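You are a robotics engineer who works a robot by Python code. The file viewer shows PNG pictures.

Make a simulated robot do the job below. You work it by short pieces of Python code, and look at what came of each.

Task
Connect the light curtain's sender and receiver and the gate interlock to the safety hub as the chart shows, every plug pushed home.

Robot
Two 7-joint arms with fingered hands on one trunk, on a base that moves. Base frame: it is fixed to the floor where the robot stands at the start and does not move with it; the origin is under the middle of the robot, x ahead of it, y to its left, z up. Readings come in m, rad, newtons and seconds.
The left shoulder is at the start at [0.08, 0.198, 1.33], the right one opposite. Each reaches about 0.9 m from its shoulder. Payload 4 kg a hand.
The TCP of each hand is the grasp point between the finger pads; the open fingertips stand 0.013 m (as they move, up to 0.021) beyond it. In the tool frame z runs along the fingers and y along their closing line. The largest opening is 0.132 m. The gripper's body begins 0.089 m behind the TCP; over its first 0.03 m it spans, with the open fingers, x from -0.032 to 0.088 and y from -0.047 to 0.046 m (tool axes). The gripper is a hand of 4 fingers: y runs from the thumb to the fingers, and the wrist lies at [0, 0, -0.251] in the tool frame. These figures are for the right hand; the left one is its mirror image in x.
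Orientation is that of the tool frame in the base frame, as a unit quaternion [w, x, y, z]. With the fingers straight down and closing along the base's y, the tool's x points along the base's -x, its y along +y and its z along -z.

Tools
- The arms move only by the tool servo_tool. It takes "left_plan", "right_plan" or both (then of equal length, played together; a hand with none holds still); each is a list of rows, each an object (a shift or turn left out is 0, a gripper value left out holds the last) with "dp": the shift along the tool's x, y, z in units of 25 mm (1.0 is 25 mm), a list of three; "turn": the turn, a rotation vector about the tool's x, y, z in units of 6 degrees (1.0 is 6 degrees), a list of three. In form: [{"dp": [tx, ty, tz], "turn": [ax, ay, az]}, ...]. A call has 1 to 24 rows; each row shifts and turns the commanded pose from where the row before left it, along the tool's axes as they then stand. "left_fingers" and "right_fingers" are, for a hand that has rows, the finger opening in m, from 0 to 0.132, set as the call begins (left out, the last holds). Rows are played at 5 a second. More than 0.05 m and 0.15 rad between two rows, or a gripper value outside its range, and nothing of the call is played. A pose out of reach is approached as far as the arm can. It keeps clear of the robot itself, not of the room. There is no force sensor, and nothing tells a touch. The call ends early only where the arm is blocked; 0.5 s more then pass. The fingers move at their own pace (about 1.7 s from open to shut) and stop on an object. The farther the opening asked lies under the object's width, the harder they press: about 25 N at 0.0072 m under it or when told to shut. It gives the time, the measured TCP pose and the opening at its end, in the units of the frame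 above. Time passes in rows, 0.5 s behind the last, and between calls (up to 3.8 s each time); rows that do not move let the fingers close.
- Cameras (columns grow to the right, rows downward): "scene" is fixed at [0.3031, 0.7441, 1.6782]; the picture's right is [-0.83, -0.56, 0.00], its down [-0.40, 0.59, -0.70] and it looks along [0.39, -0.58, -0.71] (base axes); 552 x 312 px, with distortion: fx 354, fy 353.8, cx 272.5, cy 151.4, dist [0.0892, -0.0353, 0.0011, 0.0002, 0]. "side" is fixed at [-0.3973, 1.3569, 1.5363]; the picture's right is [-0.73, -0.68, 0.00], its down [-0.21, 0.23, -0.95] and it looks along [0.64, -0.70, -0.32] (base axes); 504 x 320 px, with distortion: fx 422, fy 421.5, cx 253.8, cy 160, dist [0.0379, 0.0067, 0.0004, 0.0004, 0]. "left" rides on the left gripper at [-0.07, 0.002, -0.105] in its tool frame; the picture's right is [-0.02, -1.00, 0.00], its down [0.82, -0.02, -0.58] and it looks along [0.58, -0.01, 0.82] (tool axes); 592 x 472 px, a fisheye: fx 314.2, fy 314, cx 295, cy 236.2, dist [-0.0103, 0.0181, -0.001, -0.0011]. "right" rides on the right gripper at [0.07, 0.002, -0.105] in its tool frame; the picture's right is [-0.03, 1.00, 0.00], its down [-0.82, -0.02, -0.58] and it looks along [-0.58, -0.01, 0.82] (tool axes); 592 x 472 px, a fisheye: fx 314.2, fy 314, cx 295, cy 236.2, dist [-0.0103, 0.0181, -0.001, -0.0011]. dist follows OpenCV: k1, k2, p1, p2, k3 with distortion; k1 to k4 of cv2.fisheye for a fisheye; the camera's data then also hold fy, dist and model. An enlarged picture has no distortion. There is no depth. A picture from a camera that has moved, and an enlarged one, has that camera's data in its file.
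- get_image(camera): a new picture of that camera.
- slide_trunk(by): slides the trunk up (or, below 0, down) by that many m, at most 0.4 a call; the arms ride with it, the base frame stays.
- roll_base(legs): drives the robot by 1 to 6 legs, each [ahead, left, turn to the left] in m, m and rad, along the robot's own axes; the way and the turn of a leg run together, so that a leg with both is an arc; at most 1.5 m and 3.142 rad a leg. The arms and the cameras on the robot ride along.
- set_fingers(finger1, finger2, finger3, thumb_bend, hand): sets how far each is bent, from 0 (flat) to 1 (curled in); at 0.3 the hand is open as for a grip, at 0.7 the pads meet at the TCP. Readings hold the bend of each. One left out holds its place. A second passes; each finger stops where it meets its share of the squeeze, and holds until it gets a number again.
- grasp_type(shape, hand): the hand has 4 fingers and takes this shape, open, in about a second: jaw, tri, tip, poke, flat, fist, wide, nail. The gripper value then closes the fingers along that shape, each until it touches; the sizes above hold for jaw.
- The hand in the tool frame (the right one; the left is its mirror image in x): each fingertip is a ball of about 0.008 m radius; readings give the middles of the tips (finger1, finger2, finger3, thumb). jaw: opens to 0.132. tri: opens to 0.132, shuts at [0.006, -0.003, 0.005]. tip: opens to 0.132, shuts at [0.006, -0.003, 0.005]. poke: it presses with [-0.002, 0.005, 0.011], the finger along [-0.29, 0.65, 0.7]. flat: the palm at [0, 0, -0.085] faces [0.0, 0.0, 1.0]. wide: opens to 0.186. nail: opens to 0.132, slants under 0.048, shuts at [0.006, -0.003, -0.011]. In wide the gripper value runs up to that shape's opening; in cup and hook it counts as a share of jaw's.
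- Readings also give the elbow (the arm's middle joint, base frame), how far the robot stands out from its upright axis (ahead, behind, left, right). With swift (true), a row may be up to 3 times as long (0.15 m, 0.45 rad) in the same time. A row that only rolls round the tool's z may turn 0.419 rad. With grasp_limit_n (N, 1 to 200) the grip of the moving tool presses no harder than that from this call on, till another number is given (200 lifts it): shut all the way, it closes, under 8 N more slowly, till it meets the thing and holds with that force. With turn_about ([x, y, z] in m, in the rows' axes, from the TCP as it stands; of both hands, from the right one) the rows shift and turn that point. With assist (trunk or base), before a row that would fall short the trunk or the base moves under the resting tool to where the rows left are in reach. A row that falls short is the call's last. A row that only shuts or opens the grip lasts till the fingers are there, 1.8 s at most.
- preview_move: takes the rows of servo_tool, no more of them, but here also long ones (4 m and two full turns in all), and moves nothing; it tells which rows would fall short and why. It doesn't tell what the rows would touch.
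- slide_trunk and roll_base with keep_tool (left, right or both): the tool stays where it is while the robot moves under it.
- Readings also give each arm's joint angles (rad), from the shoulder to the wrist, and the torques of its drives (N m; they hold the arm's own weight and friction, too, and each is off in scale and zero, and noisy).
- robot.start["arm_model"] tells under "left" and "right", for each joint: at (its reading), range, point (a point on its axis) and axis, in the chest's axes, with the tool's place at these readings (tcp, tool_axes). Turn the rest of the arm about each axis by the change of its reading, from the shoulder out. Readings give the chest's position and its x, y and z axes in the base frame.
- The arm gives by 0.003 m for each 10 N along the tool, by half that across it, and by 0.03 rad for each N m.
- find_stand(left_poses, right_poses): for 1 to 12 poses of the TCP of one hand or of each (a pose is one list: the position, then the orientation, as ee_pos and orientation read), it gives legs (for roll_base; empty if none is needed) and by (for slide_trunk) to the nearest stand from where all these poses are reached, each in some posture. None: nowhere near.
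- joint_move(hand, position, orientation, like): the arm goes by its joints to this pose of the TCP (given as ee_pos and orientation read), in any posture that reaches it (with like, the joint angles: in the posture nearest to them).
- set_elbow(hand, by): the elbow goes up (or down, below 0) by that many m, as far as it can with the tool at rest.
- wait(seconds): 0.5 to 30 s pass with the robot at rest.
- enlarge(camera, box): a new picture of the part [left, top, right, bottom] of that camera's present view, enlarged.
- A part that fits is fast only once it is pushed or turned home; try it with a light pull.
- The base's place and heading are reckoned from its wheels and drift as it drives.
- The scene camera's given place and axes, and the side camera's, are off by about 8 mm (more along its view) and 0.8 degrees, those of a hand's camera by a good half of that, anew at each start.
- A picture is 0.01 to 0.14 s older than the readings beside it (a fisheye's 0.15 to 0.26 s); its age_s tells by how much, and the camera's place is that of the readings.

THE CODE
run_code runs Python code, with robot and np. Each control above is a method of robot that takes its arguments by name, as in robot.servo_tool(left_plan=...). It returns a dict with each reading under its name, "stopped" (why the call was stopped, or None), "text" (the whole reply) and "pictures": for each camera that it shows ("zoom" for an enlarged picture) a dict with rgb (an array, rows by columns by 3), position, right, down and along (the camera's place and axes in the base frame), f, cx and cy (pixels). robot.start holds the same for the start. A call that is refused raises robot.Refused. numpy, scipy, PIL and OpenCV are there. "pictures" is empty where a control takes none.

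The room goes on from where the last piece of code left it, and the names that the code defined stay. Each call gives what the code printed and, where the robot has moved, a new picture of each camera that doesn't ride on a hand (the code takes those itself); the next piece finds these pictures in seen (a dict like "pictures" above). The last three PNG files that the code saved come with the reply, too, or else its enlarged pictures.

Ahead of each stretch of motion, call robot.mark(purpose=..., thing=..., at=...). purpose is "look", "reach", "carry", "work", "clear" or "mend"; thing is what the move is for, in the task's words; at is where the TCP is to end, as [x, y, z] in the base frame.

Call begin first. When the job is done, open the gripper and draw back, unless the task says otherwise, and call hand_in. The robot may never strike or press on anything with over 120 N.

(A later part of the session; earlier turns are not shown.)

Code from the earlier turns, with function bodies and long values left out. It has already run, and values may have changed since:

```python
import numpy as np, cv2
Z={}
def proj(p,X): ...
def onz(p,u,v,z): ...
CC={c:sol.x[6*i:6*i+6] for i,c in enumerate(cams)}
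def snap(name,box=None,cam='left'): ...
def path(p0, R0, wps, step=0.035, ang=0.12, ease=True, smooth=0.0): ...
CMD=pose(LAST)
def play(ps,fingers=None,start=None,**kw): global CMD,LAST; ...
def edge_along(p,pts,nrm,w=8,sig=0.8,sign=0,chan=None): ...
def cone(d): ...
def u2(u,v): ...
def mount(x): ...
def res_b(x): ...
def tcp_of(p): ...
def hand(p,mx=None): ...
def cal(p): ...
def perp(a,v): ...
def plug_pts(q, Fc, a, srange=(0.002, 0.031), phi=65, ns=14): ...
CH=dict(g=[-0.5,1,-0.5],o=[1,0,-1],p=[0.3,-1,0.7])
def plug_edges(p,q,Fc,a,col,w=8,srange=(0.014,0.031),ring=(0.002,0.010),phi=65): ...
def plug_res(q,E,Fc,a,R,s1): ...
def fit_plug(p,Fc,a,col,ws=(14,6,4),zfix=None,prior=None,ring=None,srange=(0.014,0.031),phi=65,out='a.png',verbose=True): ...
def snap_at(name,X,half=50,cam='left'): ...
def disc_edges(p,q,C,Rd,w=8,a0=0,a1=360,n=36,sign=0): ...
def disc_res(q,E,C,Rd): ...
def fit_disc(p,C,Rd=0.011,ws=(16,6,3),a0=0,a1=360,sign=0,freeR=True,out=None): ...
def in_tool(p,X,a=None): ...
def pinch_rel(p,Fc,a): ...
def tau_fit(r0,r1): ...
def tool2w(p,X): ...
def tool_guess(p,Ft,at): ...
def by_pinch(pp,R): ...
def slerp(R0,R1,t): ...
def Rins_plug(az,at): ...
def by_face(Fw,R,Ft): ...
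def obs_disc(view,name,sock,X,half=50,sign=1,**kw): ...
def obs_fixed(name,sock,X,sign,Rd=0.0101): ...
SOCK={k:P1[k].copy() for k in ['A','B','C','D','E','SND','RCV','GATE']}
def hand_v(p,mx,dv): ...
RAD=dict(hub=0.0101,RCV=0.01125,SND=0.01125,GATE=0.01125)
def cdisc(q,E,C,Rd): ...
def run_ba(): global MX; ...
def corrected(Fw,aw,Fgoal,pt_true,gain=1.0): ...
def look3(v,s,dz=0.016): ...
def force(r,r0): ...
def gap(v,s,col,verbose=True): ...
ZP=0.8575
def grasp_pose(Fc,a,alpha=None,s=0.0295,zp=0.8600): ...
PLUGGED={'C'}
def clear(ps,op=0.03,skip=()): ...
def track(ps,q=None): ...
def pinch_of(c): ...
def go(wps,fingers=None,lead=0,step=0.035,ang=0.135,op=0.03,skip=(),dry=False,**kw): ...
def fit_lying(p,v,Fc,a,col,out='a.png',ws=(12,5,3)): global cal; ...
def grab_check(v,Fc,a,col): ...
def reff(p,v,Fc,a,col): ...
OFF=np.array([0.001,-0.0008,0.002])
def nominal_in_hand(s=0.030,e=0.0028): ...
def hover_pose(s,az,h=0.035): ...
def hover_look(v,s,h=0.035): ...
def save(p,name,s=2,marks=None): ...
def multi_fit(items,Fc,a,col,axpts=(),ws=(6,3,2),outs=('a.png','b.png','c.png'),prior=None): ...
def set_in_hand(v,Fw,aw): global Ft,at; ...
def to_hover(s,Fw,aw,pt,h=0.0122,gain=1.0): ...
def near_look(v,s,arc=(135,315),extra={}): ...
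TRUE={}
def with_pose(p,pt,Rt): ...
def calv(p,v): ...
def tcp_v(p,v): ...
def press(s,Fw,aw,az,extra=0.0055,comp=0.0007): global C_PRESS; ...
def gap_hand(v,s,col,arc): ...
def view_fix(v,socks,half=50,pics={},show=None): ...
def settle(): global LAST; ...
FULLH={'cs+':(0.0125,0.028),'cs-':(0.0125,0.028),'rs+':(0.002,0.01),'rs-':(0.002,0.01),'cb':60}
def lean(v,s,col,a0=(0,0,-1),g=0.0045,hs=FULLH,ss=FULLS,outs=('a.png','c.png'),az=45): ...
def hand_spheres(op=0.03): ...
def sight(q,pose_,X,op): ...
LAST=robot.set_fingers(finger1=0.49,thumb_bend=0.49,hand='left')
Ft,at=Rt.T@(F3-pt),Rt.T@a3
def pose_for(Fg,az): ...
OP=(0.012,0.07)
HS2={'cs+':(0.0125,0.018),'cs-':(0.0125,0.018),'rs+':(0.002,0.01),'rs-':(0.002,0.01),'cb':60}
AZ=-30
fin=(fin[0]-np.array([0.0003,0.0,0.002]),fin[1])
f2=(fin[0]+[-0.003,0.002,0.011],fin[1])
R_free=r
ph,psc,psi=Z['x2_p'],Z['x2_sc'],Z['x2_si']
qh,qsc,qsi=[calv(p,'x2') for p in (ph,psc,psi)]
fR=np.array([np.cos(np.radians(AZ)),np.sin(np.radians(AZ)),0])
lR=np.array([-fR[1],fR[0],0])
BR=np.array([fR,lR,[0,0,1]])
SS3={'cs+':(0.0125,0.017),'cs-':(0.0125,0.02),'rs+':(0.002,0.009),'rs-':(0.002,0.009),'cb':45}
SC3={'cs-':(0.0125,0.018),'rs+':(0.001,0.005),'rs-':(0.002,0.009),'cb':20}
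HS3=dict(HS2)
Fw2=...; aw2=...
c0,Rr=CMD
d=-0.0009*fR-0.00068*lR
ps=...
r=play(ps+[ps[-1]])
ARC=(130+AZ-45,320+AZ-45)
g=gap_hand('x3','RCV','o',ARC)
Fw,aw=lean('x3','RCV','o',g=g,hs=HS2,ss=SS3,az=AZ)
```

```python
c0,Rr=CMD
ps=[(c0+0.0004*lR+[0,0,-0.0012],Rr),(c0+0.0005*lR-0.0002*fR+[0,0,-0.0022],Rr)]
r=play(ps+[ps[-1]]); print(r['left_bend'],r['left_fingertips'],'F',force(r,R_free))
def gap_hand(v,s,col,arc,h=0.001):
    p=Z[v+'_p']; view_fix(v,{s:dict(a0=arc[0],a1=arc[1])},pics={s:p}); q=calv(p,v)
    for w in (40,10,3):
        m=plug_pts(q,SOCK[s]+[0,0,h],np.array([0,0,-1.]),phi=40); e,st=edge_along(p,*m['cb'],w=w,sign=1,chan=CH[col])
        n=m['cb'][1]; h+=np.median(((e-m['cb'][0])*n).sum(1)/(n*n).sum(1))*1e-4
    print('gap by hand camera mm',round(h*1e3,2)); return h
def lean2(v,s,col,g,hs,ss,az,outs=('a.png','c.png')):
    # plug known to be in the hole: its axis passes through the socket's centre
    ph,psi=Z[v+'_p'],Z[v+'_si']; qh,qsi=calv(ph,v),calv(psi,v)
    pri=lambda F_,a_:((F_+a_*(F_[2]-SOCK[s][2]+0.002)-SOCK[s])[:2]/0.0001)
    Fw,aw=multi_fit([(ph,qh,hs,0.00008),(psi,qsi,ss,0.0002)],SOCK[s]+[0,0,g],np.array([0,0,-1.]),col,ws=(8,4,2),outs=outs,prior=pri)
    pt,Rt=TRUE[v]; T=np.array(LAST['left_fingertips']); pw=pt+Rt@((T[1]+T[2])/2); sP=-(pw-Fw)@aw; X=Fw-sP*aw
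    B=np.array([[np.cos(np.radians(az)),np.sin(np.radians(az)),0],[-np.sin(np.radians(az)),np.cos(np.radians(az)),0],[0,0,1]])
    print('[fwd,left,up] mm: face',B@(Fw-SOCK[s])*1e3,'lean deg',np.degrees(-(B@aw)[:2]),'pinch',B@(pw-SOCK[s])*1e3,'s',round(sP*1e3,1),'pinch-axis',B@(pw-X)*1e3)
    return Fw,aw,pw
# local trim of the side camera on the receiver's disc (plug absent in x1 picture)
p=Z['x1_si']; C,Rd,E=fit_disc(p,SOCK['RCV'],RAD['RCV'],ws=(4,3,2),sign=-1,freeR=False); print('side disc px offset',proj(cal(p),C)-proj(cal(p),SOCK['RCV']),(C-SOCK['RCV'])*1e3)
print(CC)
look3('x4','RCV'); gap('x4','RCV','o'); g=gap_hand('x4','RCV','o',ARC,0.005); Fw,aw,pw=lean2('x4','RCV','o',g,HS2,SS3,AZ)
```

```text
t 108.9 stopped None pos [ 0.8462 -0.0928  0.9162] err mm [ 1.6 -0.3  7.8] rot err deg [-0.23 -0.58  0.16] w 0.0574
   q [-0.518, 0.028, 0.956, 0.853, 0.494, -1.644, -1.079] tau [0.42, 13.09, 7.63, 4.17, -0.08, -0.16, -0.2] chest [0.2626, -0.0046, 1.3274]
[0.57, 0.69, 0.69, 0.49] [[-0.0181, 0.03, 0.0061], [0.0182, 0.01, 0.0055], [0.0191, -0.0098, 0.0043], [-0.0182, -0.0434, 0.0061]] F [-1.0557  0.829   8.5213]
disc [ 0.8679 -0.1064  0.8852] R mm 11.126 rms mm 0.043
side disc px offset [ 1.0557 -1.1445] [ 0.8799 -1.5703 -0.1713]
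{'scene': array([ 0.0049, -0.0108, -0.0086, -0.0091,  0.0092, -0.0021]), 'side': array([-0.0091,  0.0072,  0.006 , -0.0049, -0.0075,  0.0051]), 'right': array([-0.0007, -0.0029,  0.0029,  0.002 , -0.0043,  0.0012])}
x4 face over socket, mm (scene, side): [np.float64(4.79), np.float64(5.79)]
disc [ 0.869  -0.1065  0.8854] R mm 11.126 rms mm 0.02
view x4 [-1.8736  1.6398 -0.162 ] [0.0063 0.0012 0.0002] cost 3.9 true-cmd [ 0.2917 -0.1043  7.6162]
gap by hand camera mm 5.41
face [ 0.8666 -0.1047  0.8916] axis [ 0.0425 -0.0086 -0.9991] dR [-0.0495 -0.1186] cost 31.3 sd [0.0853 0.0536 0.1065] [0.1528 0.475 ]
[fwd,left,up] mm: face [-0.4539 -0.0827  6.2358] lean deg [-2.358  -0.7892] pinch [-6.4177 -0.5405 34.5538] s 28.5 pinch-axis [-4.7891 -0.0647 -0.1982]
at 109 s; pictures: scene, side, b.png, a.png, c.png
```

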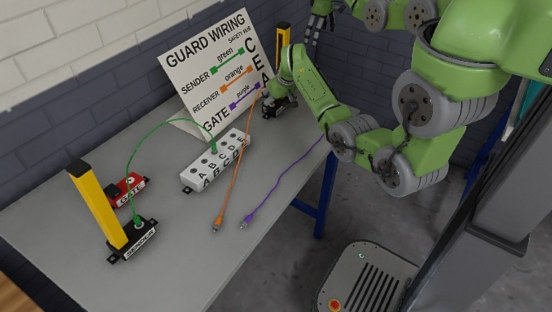

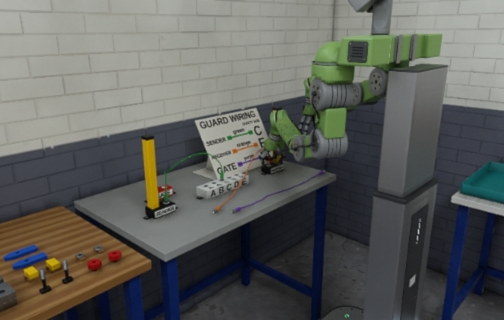

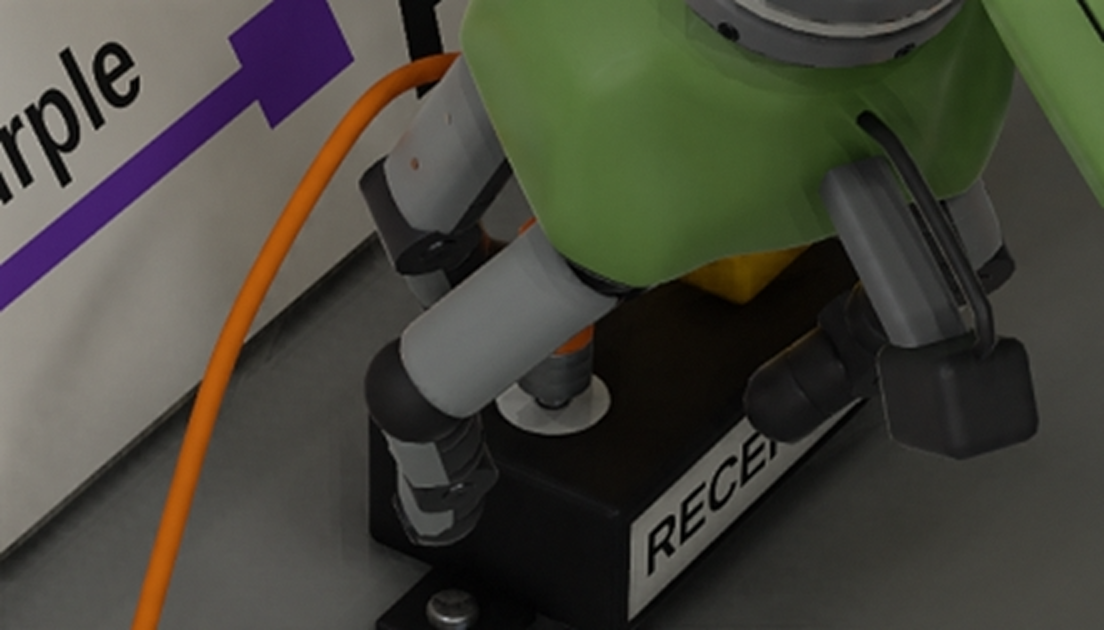

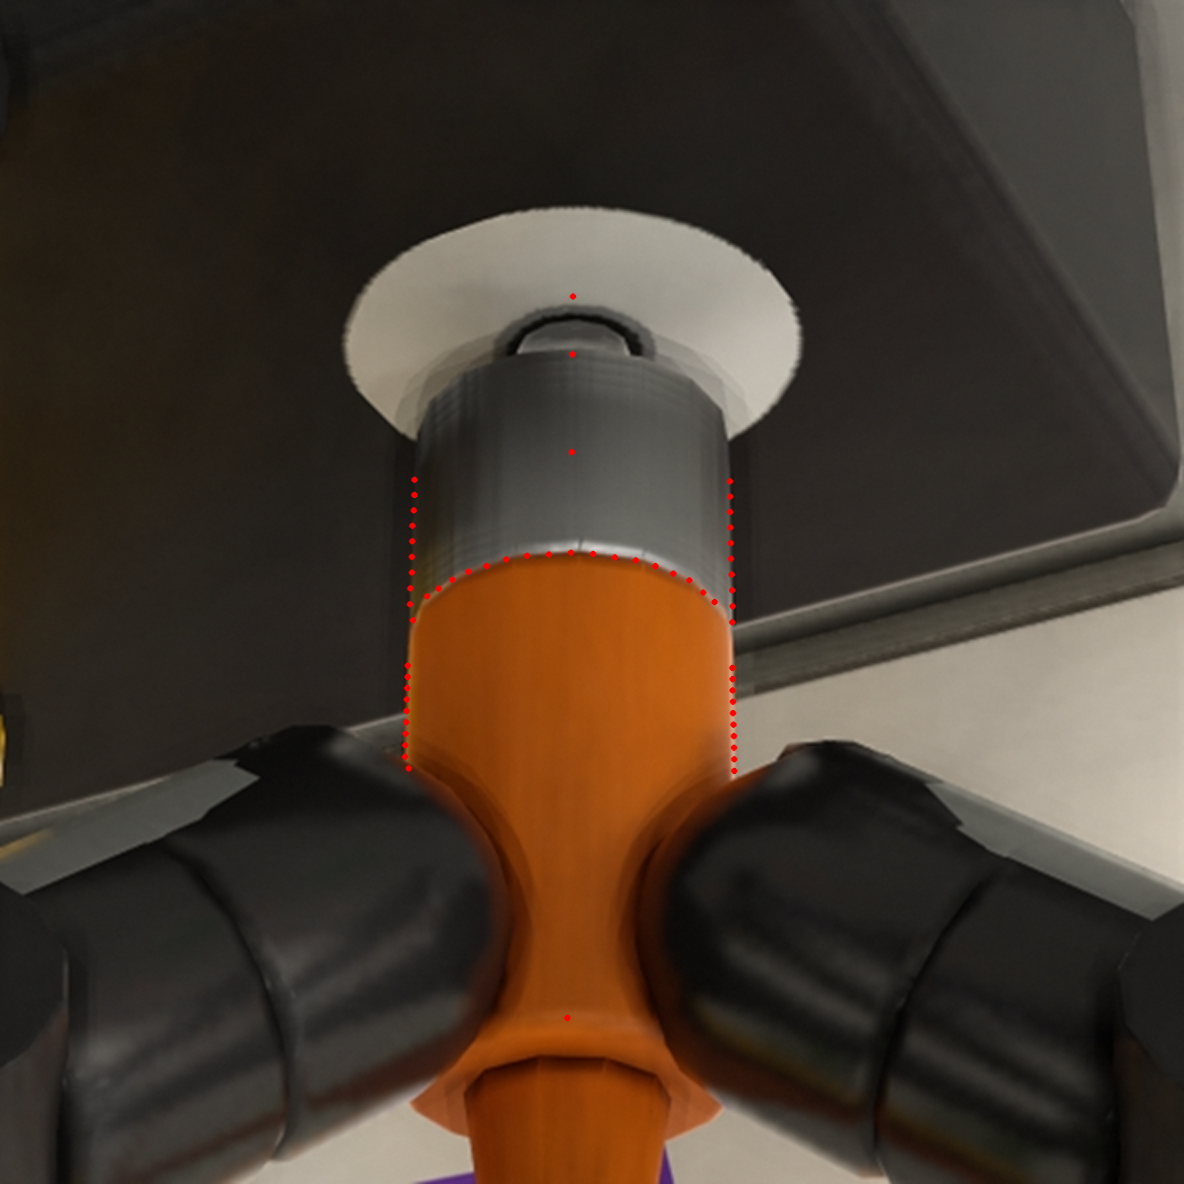

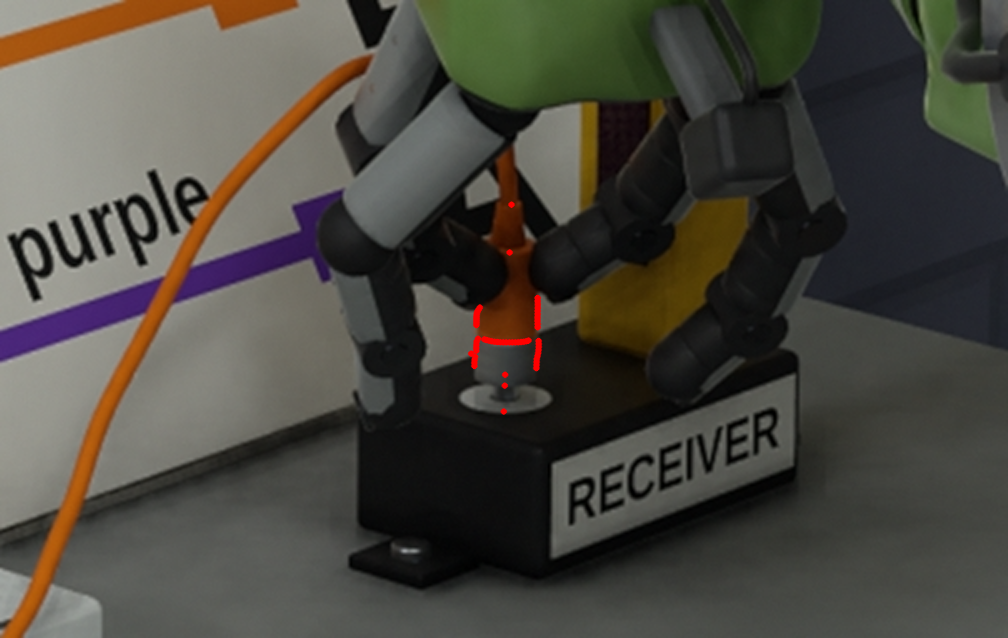

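```python
CC0={k:v.copy() for k,v in CC.items()}; TRIM={}
def trim(s,pics):
    for k in CC: CC[k]=CC0[k].copy()
    T={}
    for p in pics:
        C,Rd,E=fit_disc(p,SOCK[s],RAD['hub' if s in 'ABCDE' else s],ws=(4,3,2),sign=1 if s in 'ABCDE' else -1,freeR=False)
        d=SOCK[s]-p['position']; d/=np.linalg.norm(d); e=C-SOCK[s]; T[p['cam']]=-(e-(e@d)*d)
    TRIM[s]=T; use(s); print('trim',s,{k:v*1e3 for k,v in T.items()})
def use(s):
    for k in CC: CC[k]=CC0[k].copy()
    for k,v in TRIM.get(s,{}).items(): CC[k][:3]+=v
trim('RCV',[Z['x1_si'],Z['x1_sc']]); gap('x4','RCV','o'); lean2('x4','RCV','o',g,HS2,SS3,AZ)
c0,Rr=CMD
r=play([(c0+[0,0,0.0045],Rr)])
g1=c0+0.0064*fR-0.0003*lR+[0,0,0.0067]
r=play([CMD,((CMD[0]+g1)/2,Rr),(g1,Rr),(g1,Rr)],fingers=0.023); R_free=r; print(r['left_bend'],r['left_fingertips'])
look3('x5','RCV'); gap('x5','RCV','o')
```

```text
disc [ 0.8679 -0.1064  0.8852] R mm 11.126 rms mm 0.043
disc [ 0.868  -0.1066  0.8836] R mm 11.126 rms mm 0.046
trim RCV {'side': array([ 0.19  ,  0.3334, -0.3795]), 'scene': array([ 0.1899, -0.0355,  0.1731])}
x4 face over socket, mm (scene, side): [np.float64(5.09), np.float64(5.34)]
face [ 0.867  -0.1049  0.8908] axis [ 0.0058  0.0116 -0.9999] dR [ 0.     -0.1062] cost 24.5 sd [0.0684 0.0451 0.098 ] [0.1436 0.4085]
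[fwd,left,up] mm: face [-0.0021 -0.0383  5.3995] lean deg [ 0.0445 -0.7416] pinch [-6.4177 -0.5405 34.5538] s 29.2 pinch-axis [-6.4383 -0.1248  0.0034]
t 109.6 stopped None pos [ 0.8462 -0.0926  0.9166] err mm [ 1.6 -0.1  3.7] rot err deg [-0.06 -0.04  0.02] w 0.0574
   q [-0.518, 0.028, 0.96, 0.852, 0.499, -1.655, -1.075] tau [0.1, 16.56, 10.75, 6.45, -0.08, 0.02, -0.11] chest [0.2636, -0.0034, 1.3276]
t 111.4 stopped None pos [ 0.8498 -0.0969  0.9174] err mm [-0.1 -0.9  2.3] rot err deg [0.08 0.06 0.07] w 0.0233
   q [-0.518, 0.058, 0.949, 0.829, 0.497, -1.655, -1.075] tau [0.15, 18.86, 11.86, 7.75, -0.04, 0.31, -0.14] chest [0.2639, -0.0034, 1.3276]
[0.63, 0.63, 0.63, 0.63] [[-0.0178, 0.0193, 0.005], [0.0179, 0.0204, 0.006], [0.0173, -0.0197, 0.006], [-0.0181, -0.019, 0.0048]]
x5 face over socket, mm (scene, side): [np.float64(6.22), np.float64(5.84)]
at 111 s; pictures: scene, side, a.png, b.png, c.png
```

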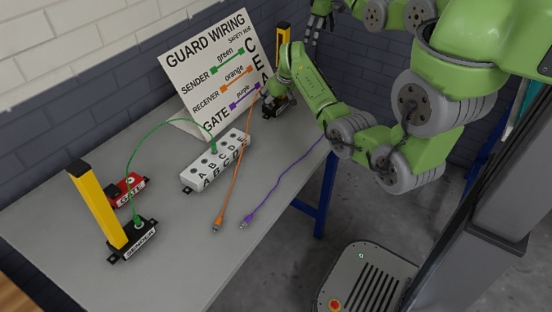

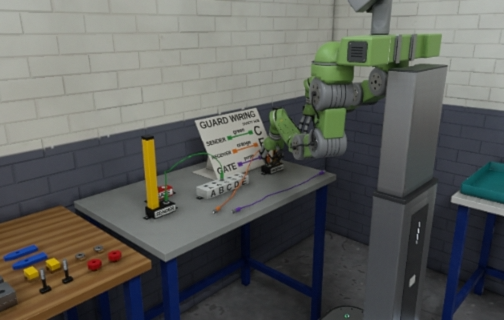

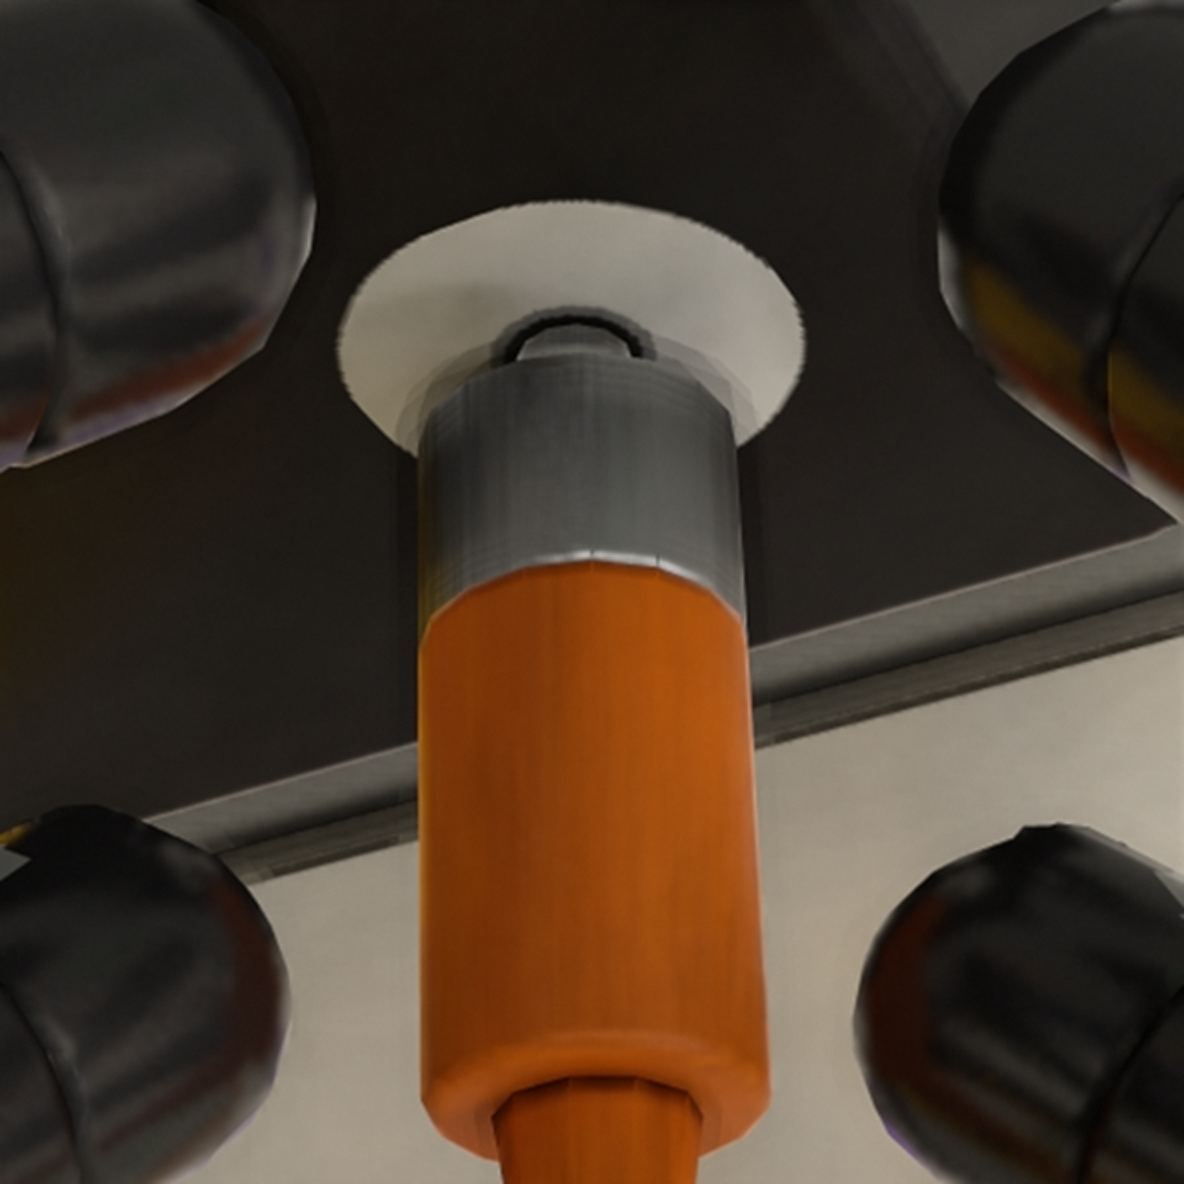

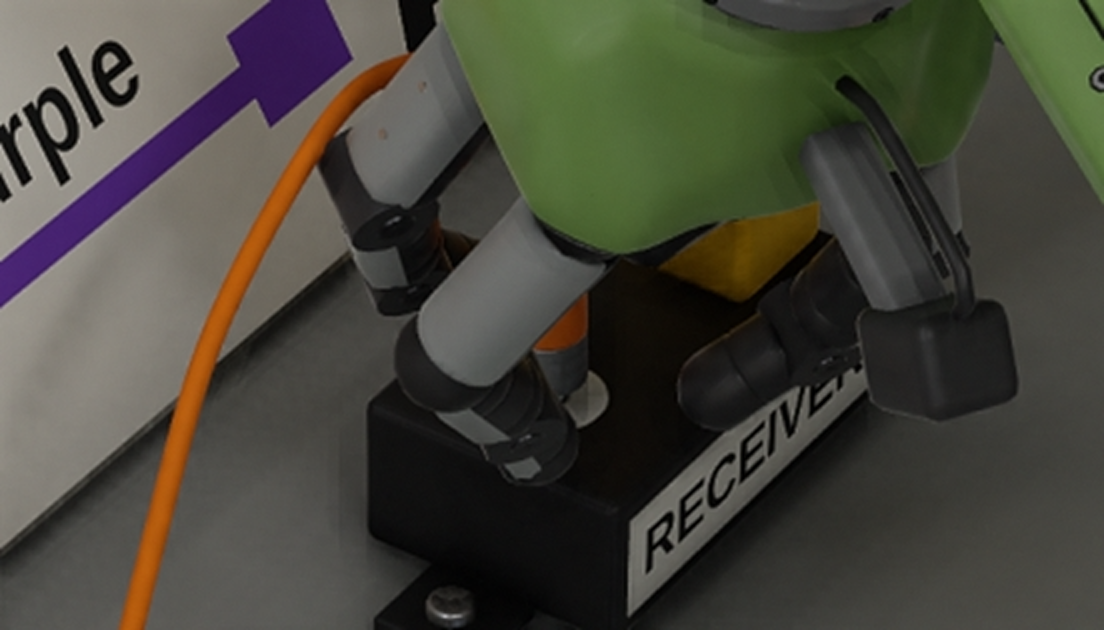

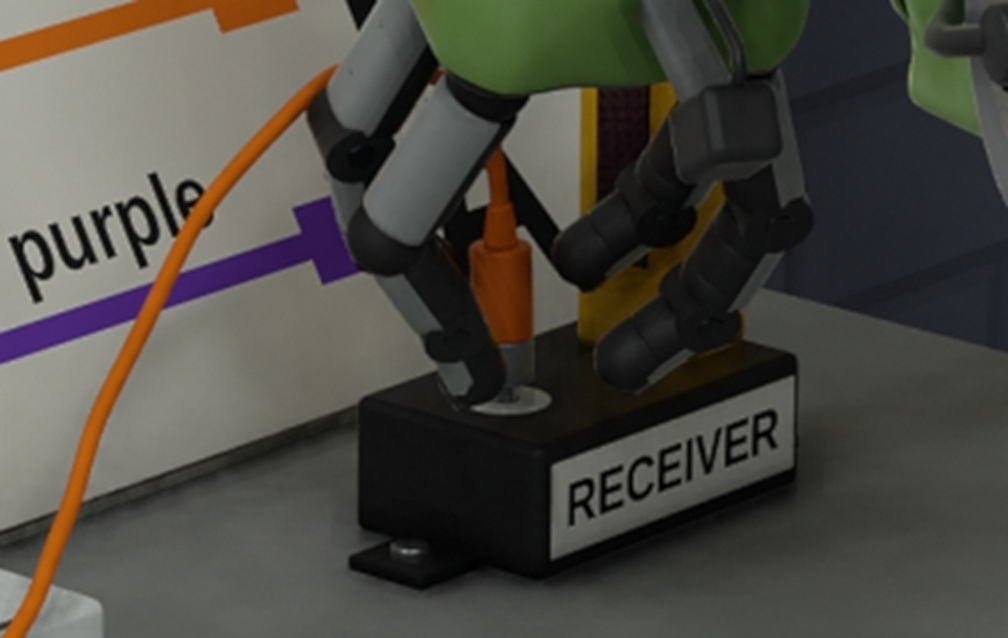

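```python
g=gap_hand('x5','RCV','o',ARC,0.005)
Fw,aw,pw=lean2('x5','RCV','o',g,FULLH,{'cs+':(0.022,0.031),'cs-':(0.0125,0.031),'rs-':(0.003,0.009)},AZ)
```

```text
disc [ 0.8676 -0.1058  0.8863] R mm 11.126 rms mm 0.023
view x5 [-0.5479  0.9913 -0.9963] [ 0.0076 -0.0044  0.0014] cost 3.3 true-cmd [0.1455 0.7458 2.4806]
gap by hand camera mm 6.1
face [ 0.8673 -0.1047  0.8906] axis [-0.0509  0.0054 -0.9987] dR [-0.0076 -0.0994] cost 17.4 sd [0.0892 0.0514 0.0861] [0.1123 0.3482]
[fwd,left,up] mm: face [0.2185 0.2473 5.2369] lean deg [2.6805 1.1872] pinch [-0.9921 -0.4186 34.4475] s 29.1 pinch-axis [-2.5721 -1.2689  0.1468]
at 111 s; pictures: a.png, c.png
```

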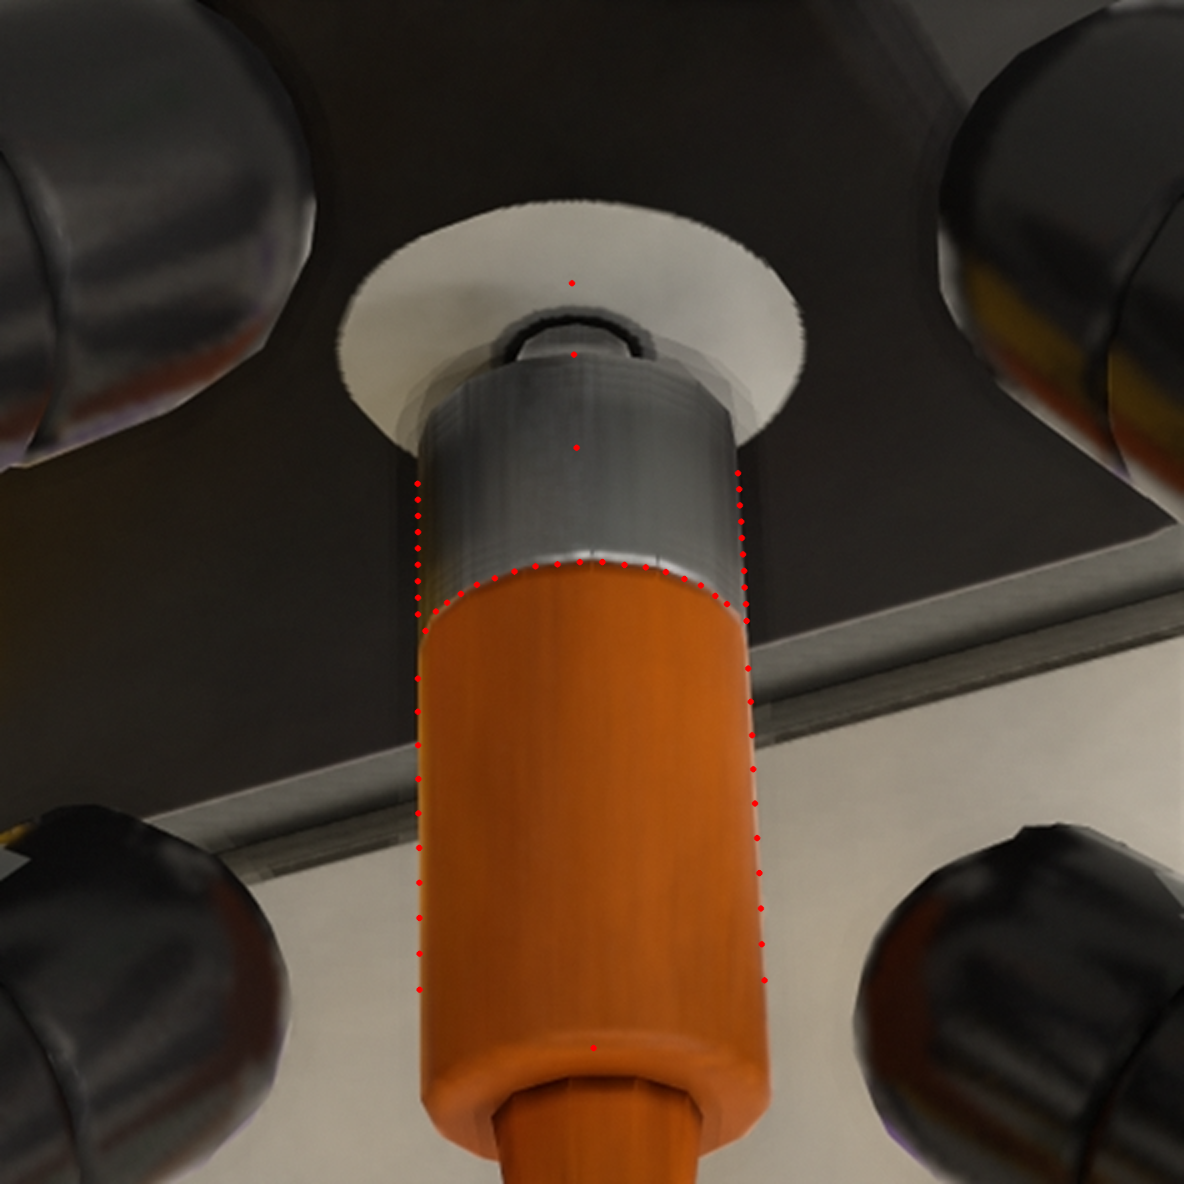

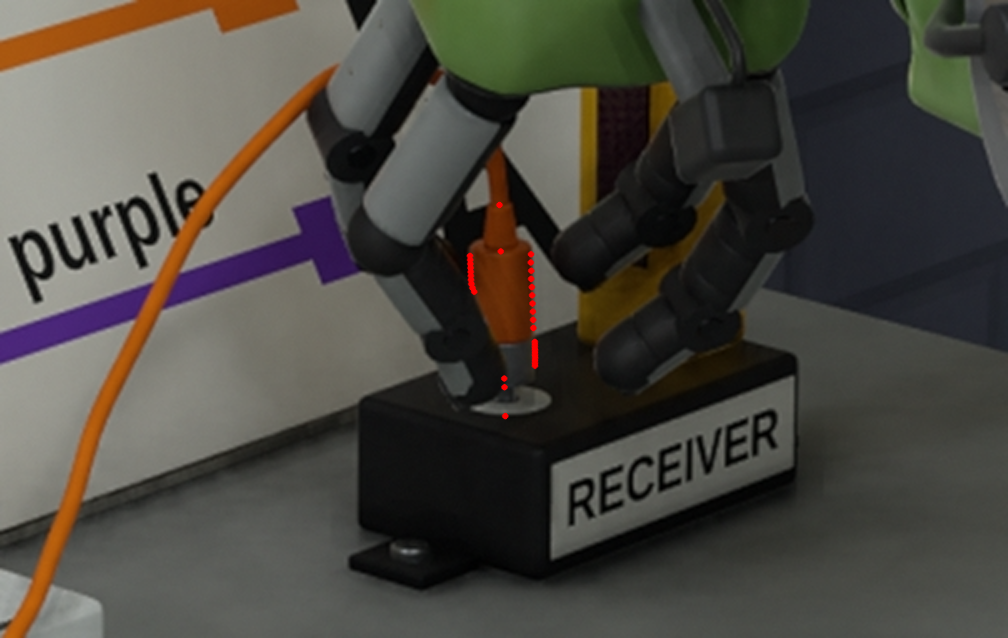

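```python
c0,Rr=CMD; g2=c0+0.0024*fR+0.0005*lR+[0,0,0.0016]
r=play([(g2,Rr)]); R_free=r
r=play([CMD],fingers=0.0); print(r['left_bend'],r['left_fingertips'])
b=-0.0014*fR-0.0001*lR
ps=[(g2+b*0.8+[0,0,-0.002],Rr)]+[(g2+b-0.0005*fR*k+[0,0,-0.002-0.012*k],Rr) for k in (0.2,0.4,0.6,0.8,1.0)]
r=play(ps+[ps[-1]]); print(r['left_bend'],r['left_fingertips'],'F',force(r,R_free))
look3('x6','RCV'); gap('x6','RCV','o')
```

```text
t 112.1 stopped None pos [ 0.8526 -0.096   0.919 ] err mm [0.3 0.7 2.3] rot err deg [0.08 0.06 0.07] w 0.0233
   q [-0.517, 0.07, 0.944, 0.822, 0.497, -1.655, -1.077] tau [0.64, 19.3, 11.59, 7.88, -0.01, 0.26, -0.16] chest [0.2639, -0.0035, 1.3276]
t 113.8 stopped None pos [ 0.854  -0.0976  0.9184] err mm [ 1.7 -0.9  1.7] rot err deg [0.22 0.14 0.08] w 0.0035
   q [-0.517, 0.072, 0.942, 0.82, 0.497, -1.655, -1.077] tau [0.27, 21.45, 12.26, 7.78, -0.1, 0.46, -0.13] chest [0.2641, -0.0043, 1.3264]
[0.72, 0.68, 0.68, 0.71] [[-0.018, 0.0036, 0.0042], [0.0176, 0.0115, 0.0044], [0.0184, -0.0114, 0.0044], [-0.018, -0.0063, 0.0044]]
t 115.5 stopped None pos [ 0.8536 -0.0969  0.9112] err mm [ 3.  -1.   8.5] rot err deg [-0.32 -0.58 -0.  ] w 0.0038
   q [-0.518, 0.065, 0.925, 0.827, 0.48, -1.614, -1.091] tau [0.11, 10.98, 7.29, 3.12, 0.0, -0.53, -0.08] chest [0.2629, -0.0035, 1.3269]
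[0.72, 0.68, 0.69, 0.71] [[-0.018, 0.0036, 0.0042], [0.0176, 0.0115, 0.0044], [0.0181, -0.011, 0.004], [-0.018, -0.0063, 0.0044]] F [-1.1088  0.9048 11.0981]
x6 face over socket, mm (scene, side): [np.float64(1.2), np.float64(6.99)]
at 116 s; pictures: scene, side, a.png, b.png, c.png
```

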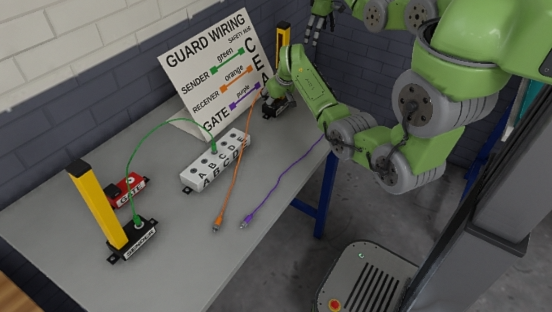

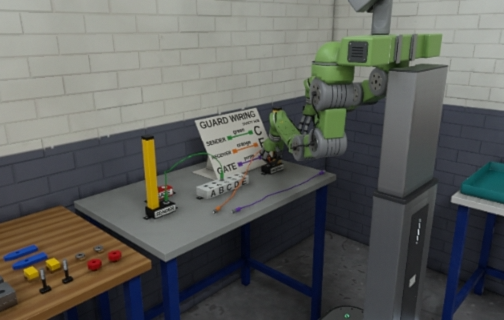

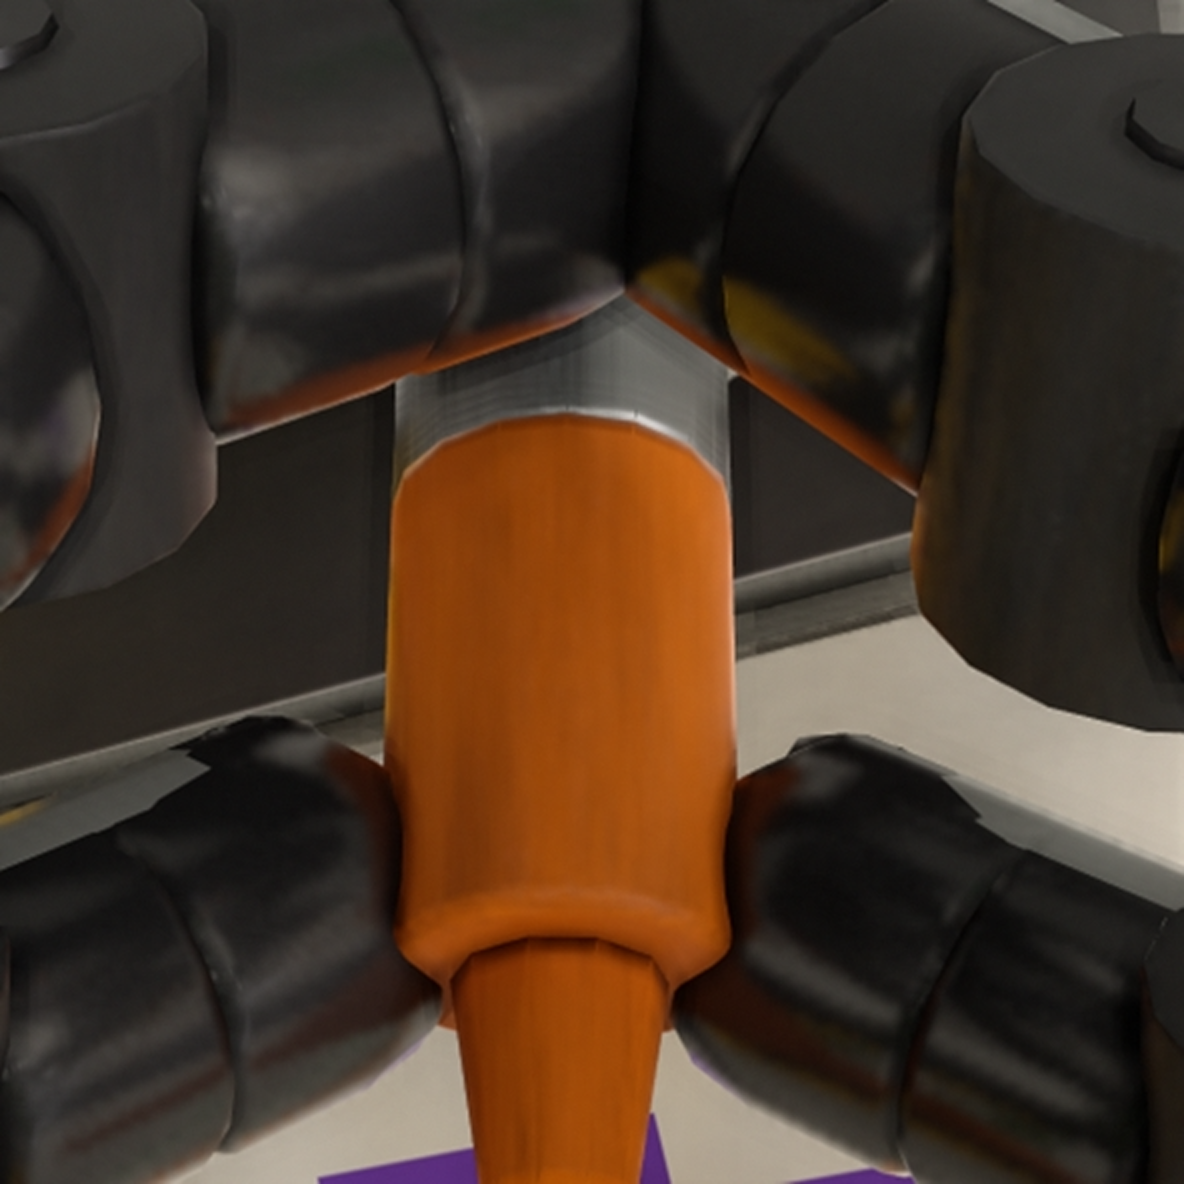

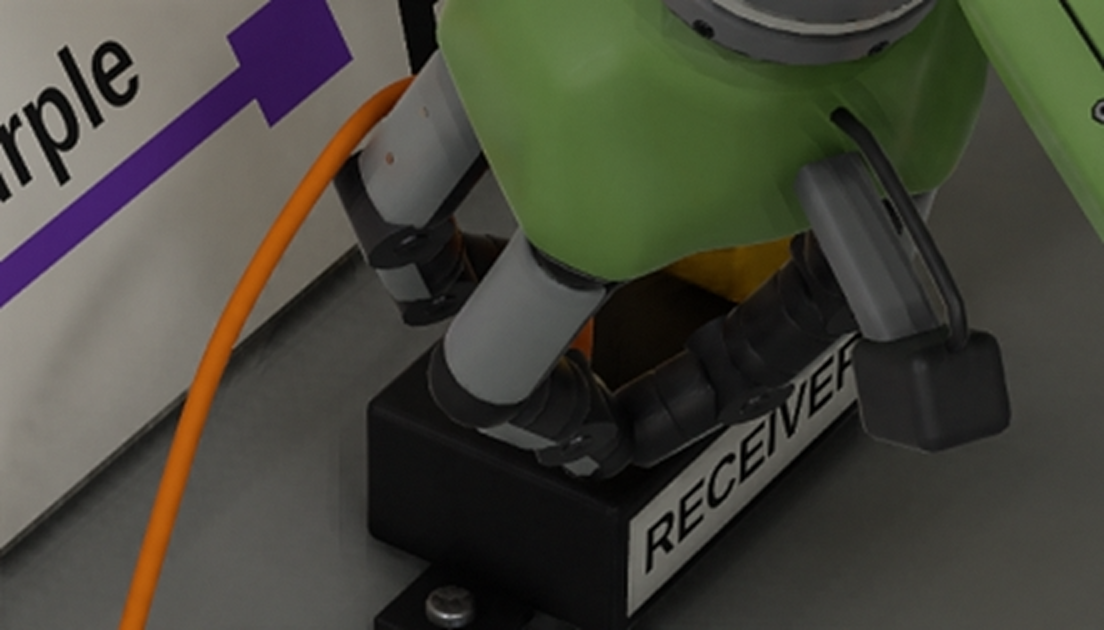

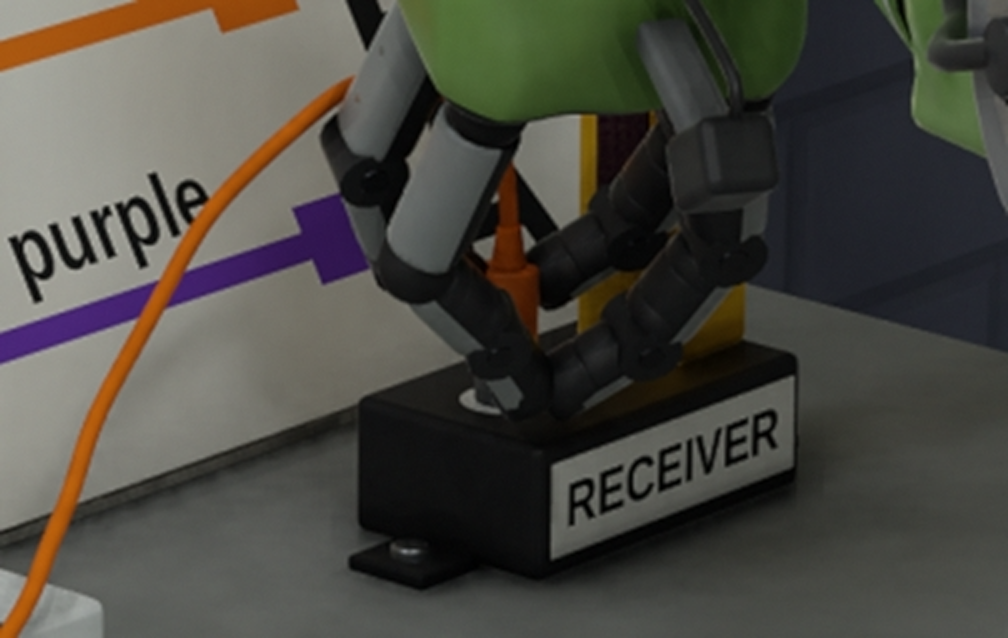

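```python
c0,Rr=CMD
r=play([(c0+[0,0,-0.0015],Rr),(c0+[0,0,-0.0028],Rr)]); print('F',force(r,R_free))
pa=snap('x7a',[262,152,290,170],'side') if False else snap_at('x7_si',SOCK['RCV']+[0,0,0.03],14,'side'); save(pa,'a.png')
robot.mark(purpose='work',thing='light pull on the orange plug in the receiver',at=(c0+[0,0,0.009]).tolist())
r=play([(c0+0.0003*fR+[0,0,0.003],Rr),(c0+0.0008*fR+[0,0,0.0075],Rr),(c0+0.001*fR+[0,0,0.0108],Rr)]); print('F',force(r,R_free),r['left_fingertips'])
pb=snap_at('x8_si',SOCK['RCV']+[0,0,0.03],14,'side'); save(pb,'b.png')
for p in (pa,pb): print(proj(cal(p),[SOCK['RCV']+[0,0,0.0437]])*2)
```

```text
t 116.1 stopped None pos [ 0.8536 -0.0969  0.9109] err mm [ 3. -1. 11.] rot err deg [-0.46 -0.89  0.23] w 0.0038
   q [-0.518, 0.063, 0.923, 0.829, 0.478, -1.609, -1.093] tau [0.08, 8.54, 4.82, 1.85, 0.03, -0.8, -0.21] chest [0.2625, -0.0034, 1.327]
F [-1.5904  1.3729 15.0493]
t 117.0 stopped None pos [ 0.8538 -0.0971  0.9125] err mm [ 2.4 -0.7 -1. ] rot err deg [0.25 0.25 0.08] w 0.0041
   q [-0.52, 0.07, 0.935, 0.817, 0.49, -1.642, -1.079] tau [-0.44, 23.61, 14.16, 9.28, 0.27, 0.58, -0.08] chest [0.2655, -0.004, 1.3272]
F [ 2.0114  0.1925 -5.526 ] [[-0.018, 0.0036, 0.0042], [0.0176, 0.0115, 0.0044], [0.019, -0.0117, 0.004], [-0.018, -0.0063, 0.0044]]
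[503.3145 233.5275]
[503.3145 233.5275]
at 117 s; pictures: scene, side, a.png, b.png
```

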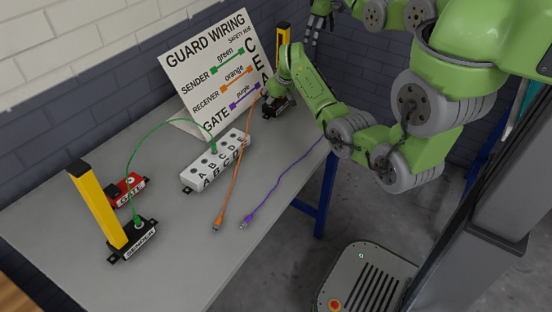

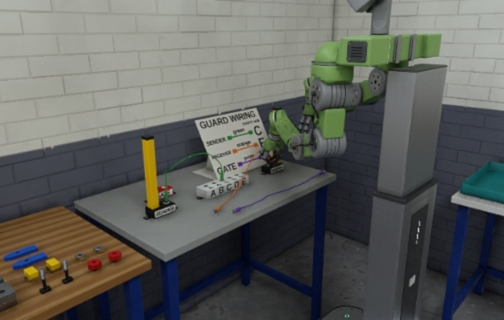

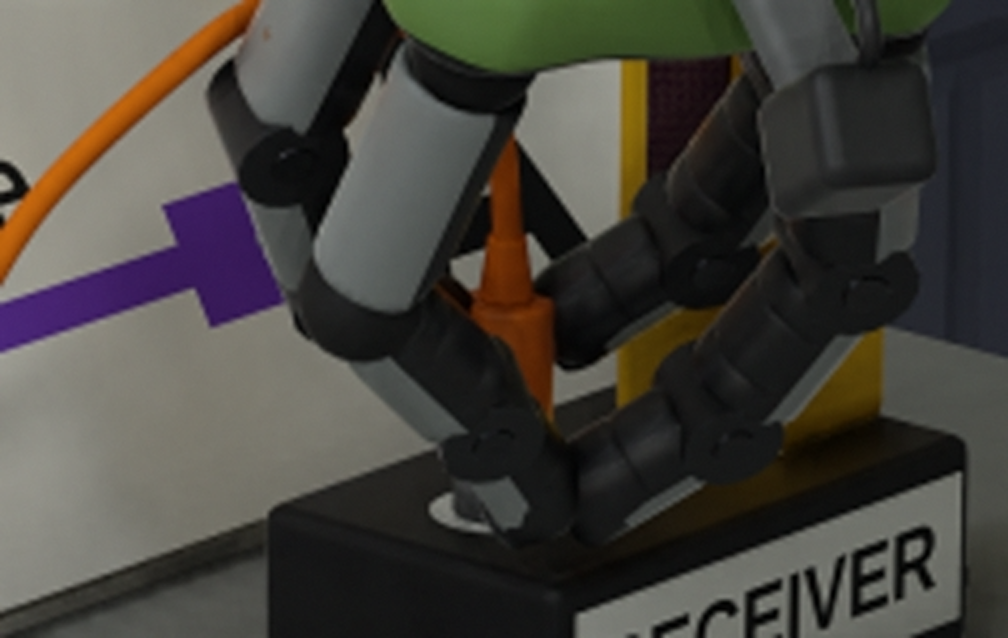

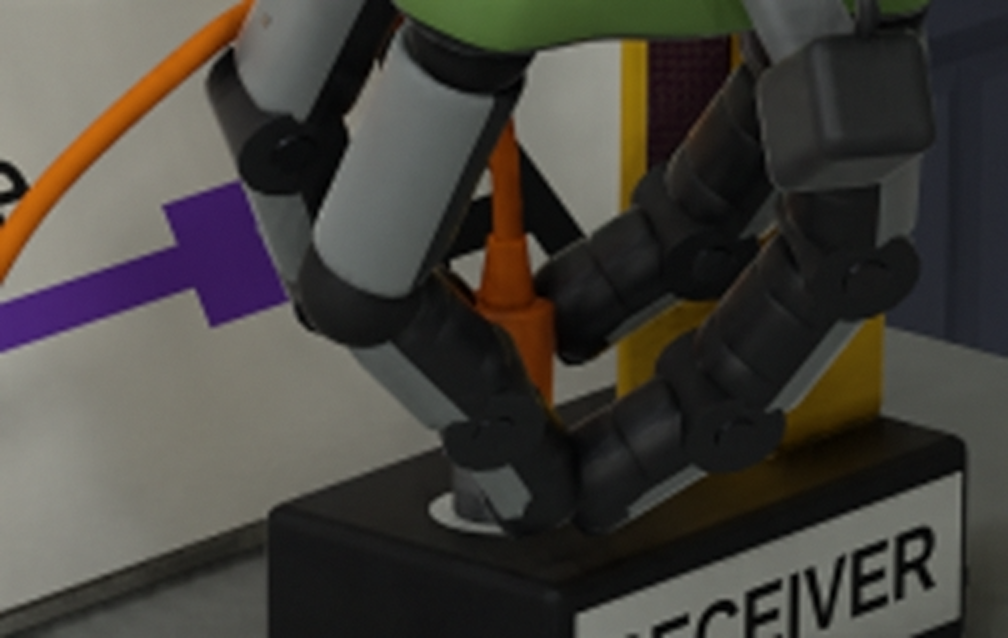

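```python
PLUGGED.add('RCV'); use(None)
p=snap('oL_w',[190,195,260,235],'scene'); save(p,'b.png')
p=snap('oL_w2',[195,190,245,222],'side'); save(p,'c.png')
ps_=Z['oL_w']; im=ps_['rgb'].astype(float); m=(im[...,0]-im[...,2]>60)&(im[...,0]>1.6*im[...,1])
from scipy.ndimage import distance_transform_edt
dt=distance_transform_edt(m); vv,uu=np.nonzero(dt>0.6*dt.max()); X=np.array([onz(cal(ps_),u,v,ZP) for u,v in zip(uu[::5],vv[::5])]); c=X.mean(0); a=np.linalg.svd(X-c)[2][0]; a*=np.sign(a[1]); print(c,a)
p=snap_at('oL_sc',c,16,'scene'); F_oL,a_oL,_=fit_plug(p,c+0.0225*a,a,'o',ws=(20,10,5,3),zfix=ZP,out='a.png')
```

```text
[0.7208 0.3631 0.8575] [-0.3811  0.9245 -0.    ]
plug face [0.7117 0.3884 0.8575] axis [-0.3378  0.9412  0.0001] rms mm 0.129
at 117 s; pictures: b.png, c.png, a.png
```

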